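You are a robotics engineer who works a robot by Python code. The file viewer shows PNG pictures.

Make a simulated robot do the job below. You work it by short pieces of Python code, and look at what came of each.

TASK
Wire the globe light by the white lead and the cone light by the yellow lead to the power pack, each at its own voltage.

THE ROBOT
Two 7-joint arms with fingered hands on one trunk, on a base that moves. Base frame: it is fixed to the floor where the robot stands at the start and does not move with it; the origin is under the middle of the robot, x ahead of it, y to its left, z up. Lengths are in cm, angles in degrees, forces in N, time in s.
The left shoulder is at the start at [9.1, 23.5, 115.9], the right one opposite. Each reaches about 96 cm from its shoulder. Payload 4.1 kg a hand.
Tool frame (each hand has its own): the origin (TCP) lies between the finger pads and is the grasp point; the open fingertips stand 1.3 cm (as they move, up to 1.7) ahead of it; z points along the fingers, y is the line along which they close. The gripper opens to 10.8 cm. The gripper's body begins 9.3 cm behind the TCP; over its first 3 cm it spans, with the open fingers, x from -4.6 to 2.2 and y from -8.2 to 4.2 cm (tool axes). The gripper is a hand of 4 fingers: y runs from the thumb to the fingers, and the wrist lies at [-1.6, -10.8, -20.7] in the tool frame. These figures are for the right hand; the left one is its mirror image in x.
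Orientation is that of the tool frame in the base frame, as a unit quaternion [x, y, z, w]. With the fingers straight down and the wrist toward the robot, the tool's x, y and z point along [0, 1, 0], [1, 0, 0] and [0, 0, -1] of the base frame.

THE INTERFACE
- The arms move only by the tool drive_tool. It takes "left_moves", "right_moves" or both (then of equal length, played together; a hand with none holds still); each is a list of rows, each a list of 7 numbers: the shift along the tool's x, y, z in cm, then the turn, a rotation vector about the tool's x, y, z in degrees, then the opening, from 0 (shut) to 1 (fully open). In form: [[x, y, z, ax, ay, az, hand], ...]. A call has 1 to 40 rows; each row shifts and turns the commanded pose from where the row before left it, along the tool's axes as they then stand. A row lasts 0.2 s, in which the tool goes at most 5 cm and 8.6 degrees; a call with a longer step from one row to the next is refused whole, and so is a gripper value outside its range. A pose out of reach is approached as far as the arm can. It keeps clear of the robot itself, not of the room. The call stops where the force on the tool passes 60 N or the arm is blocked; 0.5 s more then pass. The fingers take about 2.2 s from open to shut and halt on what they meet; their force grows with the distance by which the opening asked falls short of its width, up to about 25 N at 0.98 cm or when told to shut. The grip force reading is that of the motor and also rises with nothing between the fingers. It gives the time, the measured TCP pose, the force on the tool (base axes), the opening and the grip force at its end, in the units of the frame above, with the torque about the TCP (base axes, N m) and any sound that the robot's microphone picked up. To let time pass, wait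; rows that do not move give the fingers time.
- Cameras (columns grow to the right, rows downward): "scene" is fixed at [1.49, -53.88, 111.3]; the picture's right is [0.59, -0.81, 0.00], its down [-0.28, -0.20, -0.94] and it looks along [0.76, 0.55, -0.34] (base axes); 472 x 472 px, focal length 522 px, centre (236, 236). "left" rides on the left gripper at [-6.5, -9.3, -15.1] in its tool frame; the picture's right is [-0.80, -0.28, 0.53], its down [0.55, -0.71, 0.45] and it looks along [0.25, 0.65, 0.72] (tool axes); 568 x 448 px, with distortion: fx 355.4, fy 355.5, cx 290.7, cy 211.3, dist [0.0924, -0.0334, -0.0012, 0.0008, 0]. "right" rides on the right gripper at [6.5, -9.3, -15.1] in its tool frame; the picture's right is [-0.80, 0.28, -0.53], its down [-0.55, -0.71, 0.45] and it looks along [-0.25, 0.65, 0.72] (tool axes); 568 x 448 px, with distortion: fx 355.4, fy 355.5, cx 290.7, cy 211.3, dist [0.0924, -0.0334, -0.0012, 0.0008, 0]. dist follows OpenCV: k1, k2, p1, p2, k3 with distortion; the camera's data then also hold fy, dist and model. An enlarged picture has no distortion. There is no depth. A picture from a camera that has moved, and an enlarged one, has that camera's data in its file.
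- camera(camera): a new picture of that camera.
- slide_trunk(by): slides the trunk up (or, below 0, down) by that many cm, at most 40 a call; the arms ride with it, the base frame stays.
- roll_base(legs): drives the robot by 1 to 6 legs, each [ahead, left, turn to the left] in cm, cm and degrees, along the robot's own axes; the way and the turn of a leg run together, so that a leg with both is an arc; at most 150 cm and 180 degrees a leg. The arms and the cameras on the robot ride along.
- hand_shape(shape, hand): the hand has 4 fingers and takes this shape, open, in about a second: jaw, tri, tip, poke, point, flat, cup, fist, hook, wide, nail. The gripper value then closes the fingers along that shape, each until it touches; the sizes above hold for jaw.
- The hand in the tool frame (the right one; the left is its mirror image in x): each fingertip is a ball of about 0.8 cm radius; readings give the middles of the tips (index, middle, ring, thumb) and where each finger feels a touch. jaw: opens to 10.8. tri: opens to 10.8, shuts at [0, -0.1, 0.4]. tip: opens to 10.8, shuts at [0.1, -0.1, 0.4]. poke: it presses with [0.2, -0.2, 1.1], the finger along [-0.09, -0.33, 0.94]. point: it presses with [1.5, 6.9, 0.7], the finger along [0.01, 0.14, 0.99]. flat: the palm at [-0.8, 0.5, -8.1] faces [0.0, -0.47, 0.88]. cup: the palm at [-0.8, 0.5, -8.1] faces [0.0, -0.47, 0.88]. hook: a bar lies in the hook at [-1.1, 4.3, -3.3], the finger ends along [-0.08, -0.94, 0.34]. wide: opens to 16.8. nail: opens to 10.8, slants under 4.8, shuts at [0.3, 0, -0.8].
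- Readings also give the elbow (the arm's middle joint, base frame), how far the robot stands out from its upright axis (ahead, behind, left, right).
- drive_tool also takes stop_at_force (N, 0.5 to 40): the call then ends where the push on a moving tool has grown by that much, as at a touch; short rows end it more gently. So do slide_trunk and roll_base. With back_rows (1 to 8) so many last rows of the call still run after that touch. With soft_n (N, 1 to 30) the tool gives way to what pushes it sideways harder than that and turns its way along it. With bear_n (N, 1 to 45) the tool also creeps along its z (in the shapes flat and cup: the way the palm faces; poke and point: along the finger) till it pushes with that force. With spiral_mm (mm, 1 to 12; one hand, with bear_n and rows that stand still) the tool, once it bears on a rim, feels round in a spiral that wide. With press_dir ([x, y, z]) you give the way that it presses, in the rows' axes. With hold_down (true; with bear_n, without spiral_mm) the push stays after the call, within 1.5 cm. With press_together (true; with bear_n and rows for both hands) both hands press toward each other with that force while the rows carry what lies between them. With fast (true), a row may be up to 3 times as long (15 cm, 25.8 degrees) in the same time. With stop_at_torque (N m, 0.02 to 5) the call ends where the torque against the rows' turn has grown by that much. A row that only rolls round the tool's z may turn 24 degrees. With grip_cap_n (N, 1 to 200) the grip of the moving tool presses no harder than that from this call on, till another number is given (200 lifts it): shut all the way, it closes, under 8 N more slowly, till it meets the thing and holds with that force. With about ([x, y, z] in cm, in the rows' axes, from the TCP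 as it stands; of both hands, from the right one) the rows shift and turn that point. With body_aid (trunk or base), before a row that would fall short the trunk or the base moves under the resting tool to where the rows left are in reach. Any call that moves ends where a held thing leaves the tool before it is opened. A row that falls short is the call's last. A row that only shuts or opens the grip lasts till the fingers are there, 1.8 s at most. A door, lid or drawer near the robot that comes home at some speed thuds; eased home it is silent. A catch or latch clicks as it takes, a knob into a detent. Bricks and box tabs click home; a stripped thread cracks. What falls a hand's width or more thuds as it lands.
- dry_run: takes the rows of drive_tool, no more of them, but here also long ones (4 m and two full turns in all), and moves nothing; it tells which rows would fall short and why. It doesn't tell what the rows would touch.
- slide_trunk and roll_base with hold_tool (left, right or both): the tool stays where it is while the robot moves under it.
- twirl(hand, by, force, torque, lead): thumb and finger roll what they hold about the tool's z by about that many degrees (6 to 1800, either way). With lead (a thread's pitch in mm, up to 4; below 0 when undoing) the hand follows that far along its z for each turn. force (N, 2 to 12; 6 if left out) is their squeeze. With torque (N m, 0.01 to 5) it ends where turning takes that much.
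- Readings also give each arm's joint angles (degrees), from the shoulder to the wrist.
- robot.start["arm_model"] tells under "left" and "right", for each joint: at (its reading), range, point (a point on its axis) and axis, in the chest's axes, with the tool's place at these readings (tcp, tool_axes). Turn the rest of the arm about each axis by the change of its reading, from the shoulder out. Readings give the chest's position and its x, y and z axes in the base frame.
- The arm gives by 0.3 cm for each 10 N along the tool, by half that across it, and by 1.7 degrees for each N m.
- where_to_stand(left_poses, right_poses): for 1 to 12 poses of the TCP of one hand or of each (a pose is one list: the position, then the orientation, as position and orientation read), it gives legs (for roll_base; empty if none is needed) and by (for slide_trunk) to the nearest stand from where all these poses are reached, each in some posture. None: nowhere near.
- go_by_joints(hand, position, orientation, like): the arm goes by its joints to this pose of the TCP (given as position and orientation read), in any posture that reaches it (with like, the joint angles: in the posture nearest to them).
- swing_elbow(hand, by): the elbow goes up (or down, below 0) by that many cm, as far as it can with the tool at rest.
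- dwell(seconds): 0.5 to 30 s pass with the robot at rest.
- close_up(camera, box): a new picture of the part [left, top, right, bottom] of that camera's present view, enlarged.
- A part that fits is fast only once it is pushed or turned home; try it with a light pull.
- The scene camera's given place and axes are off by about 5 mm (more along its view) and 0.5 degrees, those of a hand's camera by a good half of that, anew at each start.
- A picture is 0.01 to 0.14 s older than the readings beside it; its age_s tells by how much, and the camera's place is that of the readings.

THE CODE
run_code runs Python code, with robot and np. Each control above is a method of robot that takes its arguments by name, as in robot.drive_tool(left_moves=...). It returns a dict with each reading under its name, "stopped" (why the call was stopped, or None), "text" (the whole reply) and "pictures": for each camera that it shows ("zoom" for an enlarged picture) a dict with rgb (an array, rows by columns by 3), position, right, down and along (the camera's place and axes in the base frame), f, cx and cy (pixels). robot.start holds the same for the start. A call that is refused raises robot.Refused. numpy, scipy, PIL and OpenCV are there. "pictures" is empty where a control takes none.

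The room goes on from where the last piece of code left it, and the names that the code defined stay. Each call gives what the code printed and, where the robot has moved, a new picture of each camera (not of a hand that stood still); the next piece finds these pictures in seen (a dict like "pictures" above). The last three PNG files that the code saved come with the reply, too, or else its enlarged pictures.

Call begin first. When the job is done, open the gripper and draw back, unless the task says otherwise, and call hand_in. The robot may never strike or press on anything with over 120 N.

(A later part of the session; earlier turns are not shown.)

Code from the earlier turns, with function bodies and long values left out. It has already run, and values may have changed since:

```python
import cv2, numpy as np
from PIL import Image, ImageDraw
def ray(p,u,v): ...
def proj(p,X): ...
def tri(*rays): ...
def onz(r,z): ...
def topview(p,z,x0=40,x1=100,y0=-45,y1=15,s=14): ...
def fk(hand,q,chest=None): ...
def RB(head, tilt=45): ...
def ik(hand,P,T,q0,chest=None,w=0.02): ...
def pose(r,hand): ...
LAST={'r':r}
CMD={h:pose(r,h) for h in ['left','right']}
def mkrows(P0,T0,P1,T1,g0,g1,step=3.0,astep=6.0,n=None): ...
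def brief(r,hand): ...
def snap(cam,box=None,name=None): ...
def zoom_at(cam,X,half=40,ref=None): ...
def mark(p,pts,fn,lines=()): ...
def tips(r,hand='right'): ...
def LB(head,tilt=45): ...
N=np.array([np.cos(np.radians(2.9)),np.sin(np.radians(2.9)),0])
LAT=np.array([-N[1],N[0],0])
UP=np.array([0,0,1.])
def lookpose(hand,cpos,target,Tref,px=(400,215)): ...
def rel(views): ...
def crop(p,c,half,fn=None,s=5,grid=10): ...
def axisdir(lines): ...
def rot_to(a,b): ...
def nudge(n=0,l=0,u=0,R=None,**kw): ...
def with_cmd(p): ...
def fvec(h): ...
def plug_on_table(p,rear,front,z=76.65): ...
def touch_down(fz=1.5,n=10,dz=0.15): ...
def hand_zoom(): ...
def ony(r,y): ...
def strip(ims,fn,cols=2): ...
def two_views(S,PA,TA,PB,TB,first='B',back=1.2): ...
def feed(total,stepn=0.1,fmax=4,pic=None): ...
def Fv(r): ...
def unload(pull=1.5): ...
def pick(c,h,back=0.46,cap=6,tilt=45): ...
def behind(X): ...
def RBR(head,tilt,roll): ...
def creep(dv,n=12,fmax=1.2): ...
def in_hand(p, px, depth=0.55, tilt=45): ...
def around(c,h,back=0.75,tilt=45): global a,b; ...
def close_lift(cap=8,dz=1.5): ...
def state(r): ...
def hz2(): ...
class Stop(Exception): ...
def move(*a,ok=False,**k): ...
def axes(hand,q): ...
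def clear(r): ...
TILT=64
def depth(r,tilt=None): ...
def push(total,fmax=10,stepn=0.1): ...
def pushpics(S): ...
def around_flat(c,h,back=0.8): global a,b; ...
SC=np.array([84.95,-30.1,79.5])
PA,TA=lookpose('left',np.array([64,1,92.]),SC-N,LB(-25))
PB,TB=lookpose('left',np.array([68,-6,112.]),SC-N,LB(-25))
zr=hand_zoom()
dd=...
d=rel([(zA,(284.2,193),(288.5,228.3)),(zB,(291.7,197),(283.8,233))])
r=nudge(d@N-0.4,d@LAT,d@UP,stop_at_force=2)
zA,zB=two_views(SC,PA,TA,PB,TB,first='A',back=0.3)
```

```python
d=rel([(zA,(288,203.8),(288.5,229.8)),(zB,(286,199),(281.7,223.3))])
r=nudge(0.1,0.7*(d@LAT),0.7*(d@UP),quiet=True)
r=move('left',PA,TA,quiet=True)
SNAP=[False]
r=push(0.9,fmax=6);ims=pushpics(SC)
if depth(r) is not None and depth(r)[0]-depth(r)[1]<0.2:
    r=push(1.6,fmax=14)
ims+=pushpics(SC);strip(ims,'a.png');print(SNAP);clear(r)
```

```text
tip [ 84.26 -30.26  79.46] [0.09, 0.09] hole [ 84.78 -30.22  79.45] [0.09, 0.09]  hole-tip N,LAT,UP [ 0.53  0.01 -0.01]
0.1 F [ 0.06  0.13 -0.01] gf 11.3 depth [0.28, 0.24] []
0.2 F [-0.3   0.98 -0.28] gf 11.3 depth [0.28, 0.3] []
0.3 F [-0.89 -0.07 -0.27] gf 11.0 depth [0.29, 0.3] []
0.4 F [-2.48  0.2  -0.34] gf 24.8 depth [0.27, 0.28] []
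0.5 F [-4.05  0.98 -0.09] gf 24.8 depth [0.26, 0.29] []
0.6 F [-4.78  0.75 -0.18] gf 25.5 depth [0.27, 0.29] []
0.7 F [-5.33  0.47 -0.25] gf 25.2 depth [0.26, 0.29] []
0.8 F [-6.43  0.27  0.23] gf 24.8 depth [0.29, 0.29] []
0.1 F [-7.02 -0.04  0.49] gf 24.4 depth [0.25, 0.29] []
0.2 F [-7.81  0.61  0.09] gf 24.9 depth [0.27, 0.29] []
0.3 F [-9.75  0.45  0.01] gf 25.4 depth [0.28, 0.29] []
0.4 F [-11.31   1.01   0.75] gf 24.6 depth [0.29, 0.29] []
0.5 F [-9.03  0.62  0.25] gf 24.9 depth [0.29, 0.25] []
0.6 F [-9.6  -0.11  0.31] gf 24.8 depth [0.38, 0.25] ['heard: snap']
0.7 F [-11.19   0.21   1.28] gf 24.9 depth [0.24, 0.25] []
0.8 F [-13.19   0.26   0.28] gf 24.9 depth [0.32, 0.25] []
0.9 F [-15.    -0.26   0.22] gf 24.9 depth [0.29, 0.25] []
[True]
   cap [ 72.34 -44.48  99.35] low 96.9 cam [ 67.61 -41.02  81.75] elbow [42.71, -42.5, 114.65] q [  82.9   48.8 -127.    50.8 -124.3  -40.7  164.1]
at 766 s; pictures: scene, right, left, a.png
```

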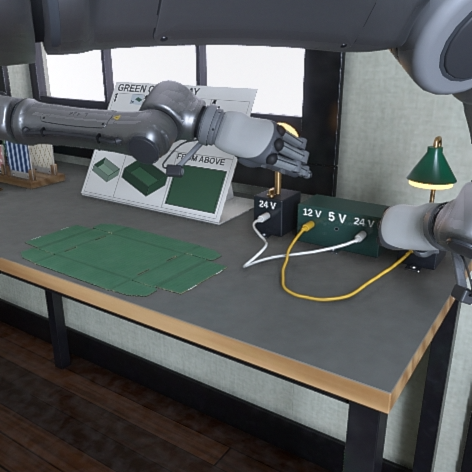

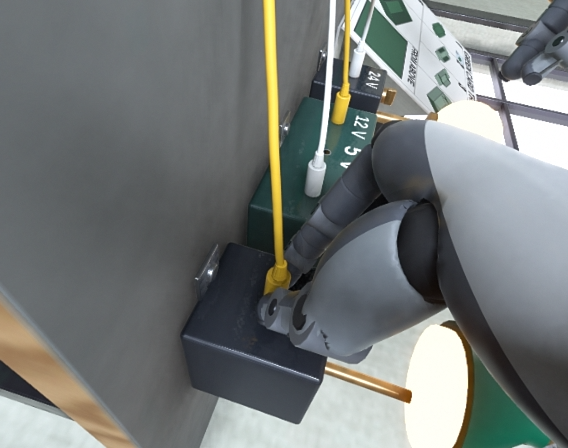

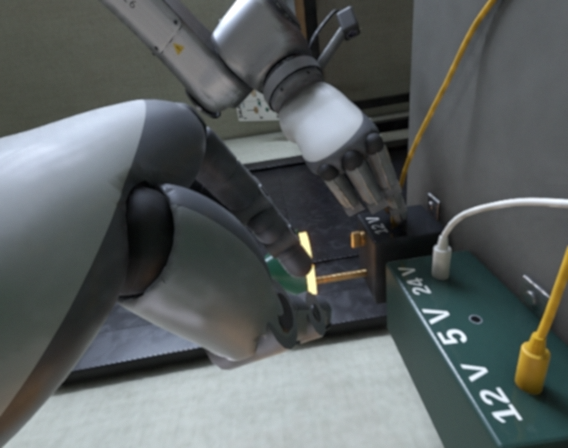

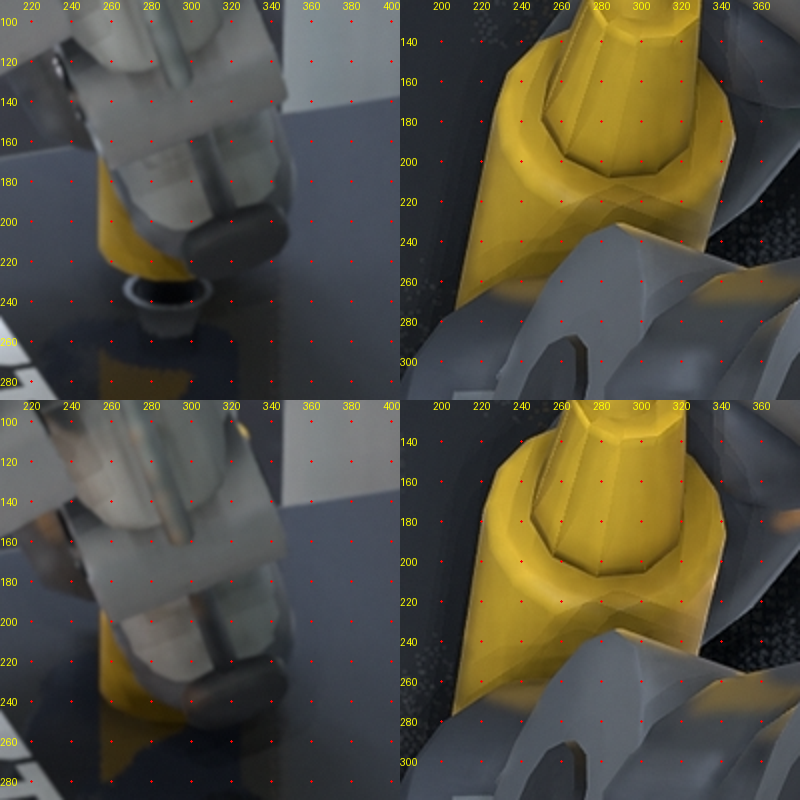

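```python
r=unload(pull=1.0)
r=nudge(0.12,0,0,tail=2,quiet=True)
r=move('right',None,None,0.22,tail=3,quiet=True)
r=move('right',CMD['right'][0]+np.array([-2.0,0,2.8]),None,step=0.6,stop_at_force=4,quiet=True)
r=move('right',[72,-33,89],RB(0,60),step=1.5,quiet=True,stop_at_force=5);clear(r)
zA2=zoom_at('left',[83.5,-25,80],75);Image.fromarray(zA2['rgb']).save('a.png')
r=move('left',[66,6,100],LB(-28),quiet=True)
r=move('left',[56,24,104],LB(-35,35),quiet=True)
r=move('right',[58,-34,102],RB(-30,35),step=2.5,astep=5,quiet=True);clear(r)
r=robot.drive_tool(left_moves=[[0,0,0,0,0,0,1.0]]*3,right_moves=[[0,0,0,0,0,0,1.0]]*3,grip_cap_n=200);LAST['r']=r;GRIP={'left':1.0,'right':1.0}
r=robot.dwell(seconds=8);LAST['r']=r
b=snap('scene',[235,105,470,340]);Image.fromarray(b['rgb']).save('b.png')
b=snap('scene',[245,180,455,280]);Image.fromarray(b['rgb']).save('c.png')
print(r['right_position'],r['left_position'],r['right_gripper_width'],r['left_gripper_width'])
```

```text
back [-10.73  -0.91  -1.1 ] 25.0 []
back [-5.36 -1.4  -1.37] 25.1 []
back [-2.1  -0.74 -3.27] 25.1 []
back [-0.14 -0.81 -2.83] 24.6 []
back [ 2.54 -0.13 -2.38] 24.8 []
   cap [ 61.6  -47.75 107.6 ] low 104.5 cam [ 55.59 -42.57  91.44] elbow [33.43, -51.23, 125.74] q [  98.    71.6 -130.9   87.5 -119.7  -27.   152.7]
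   cap [ 52.42 -44.42 119.97] low 116.6 cam [ 44.39 -36.98 104.94] elbow [23.72, -53.33, 135.34] q [ 126.1   83.8 -145.1  110.7 -108.3    0.9  165.4]
[62.33, -33.73, 98.22] [55.65, 24.29, 103.74] 10.73 10.27
at 800 s; pictures: scene, right, left, a.png, b.png, c.png
```

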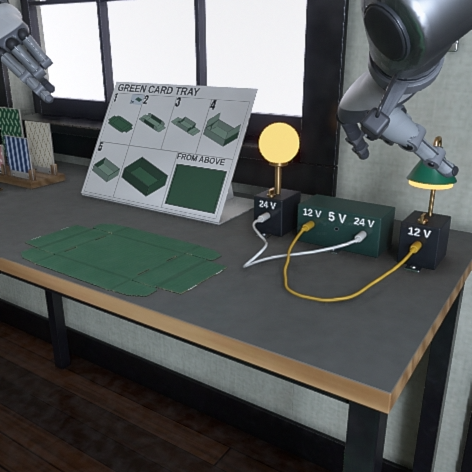

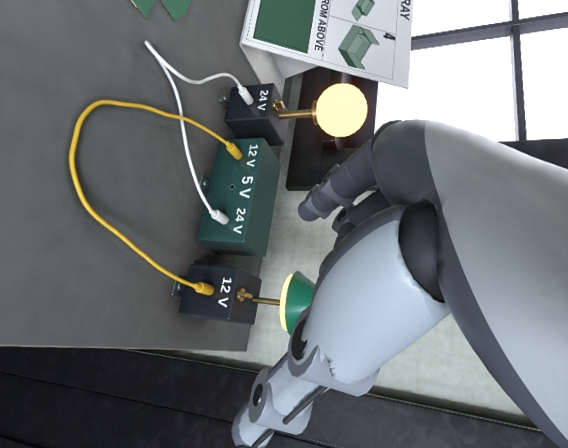

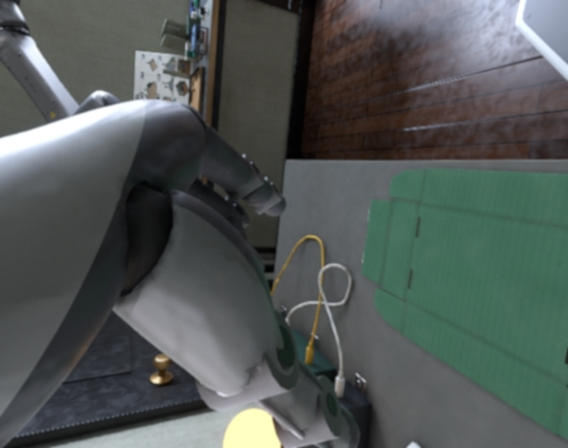

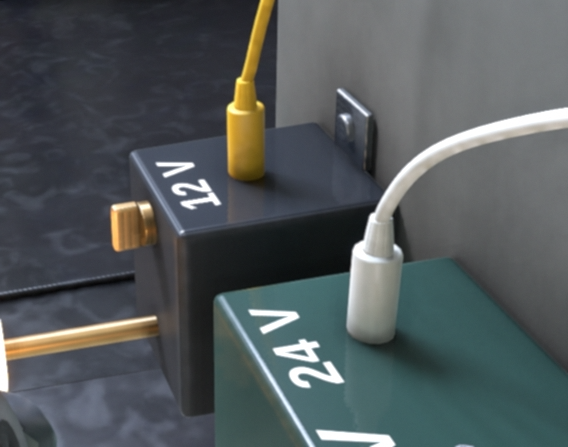

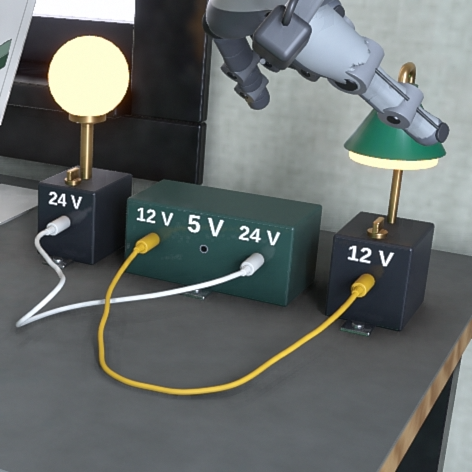

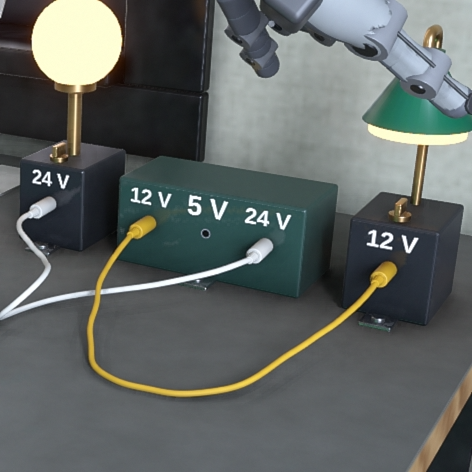

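Request:
hand_in()

```text
Handed in.
```

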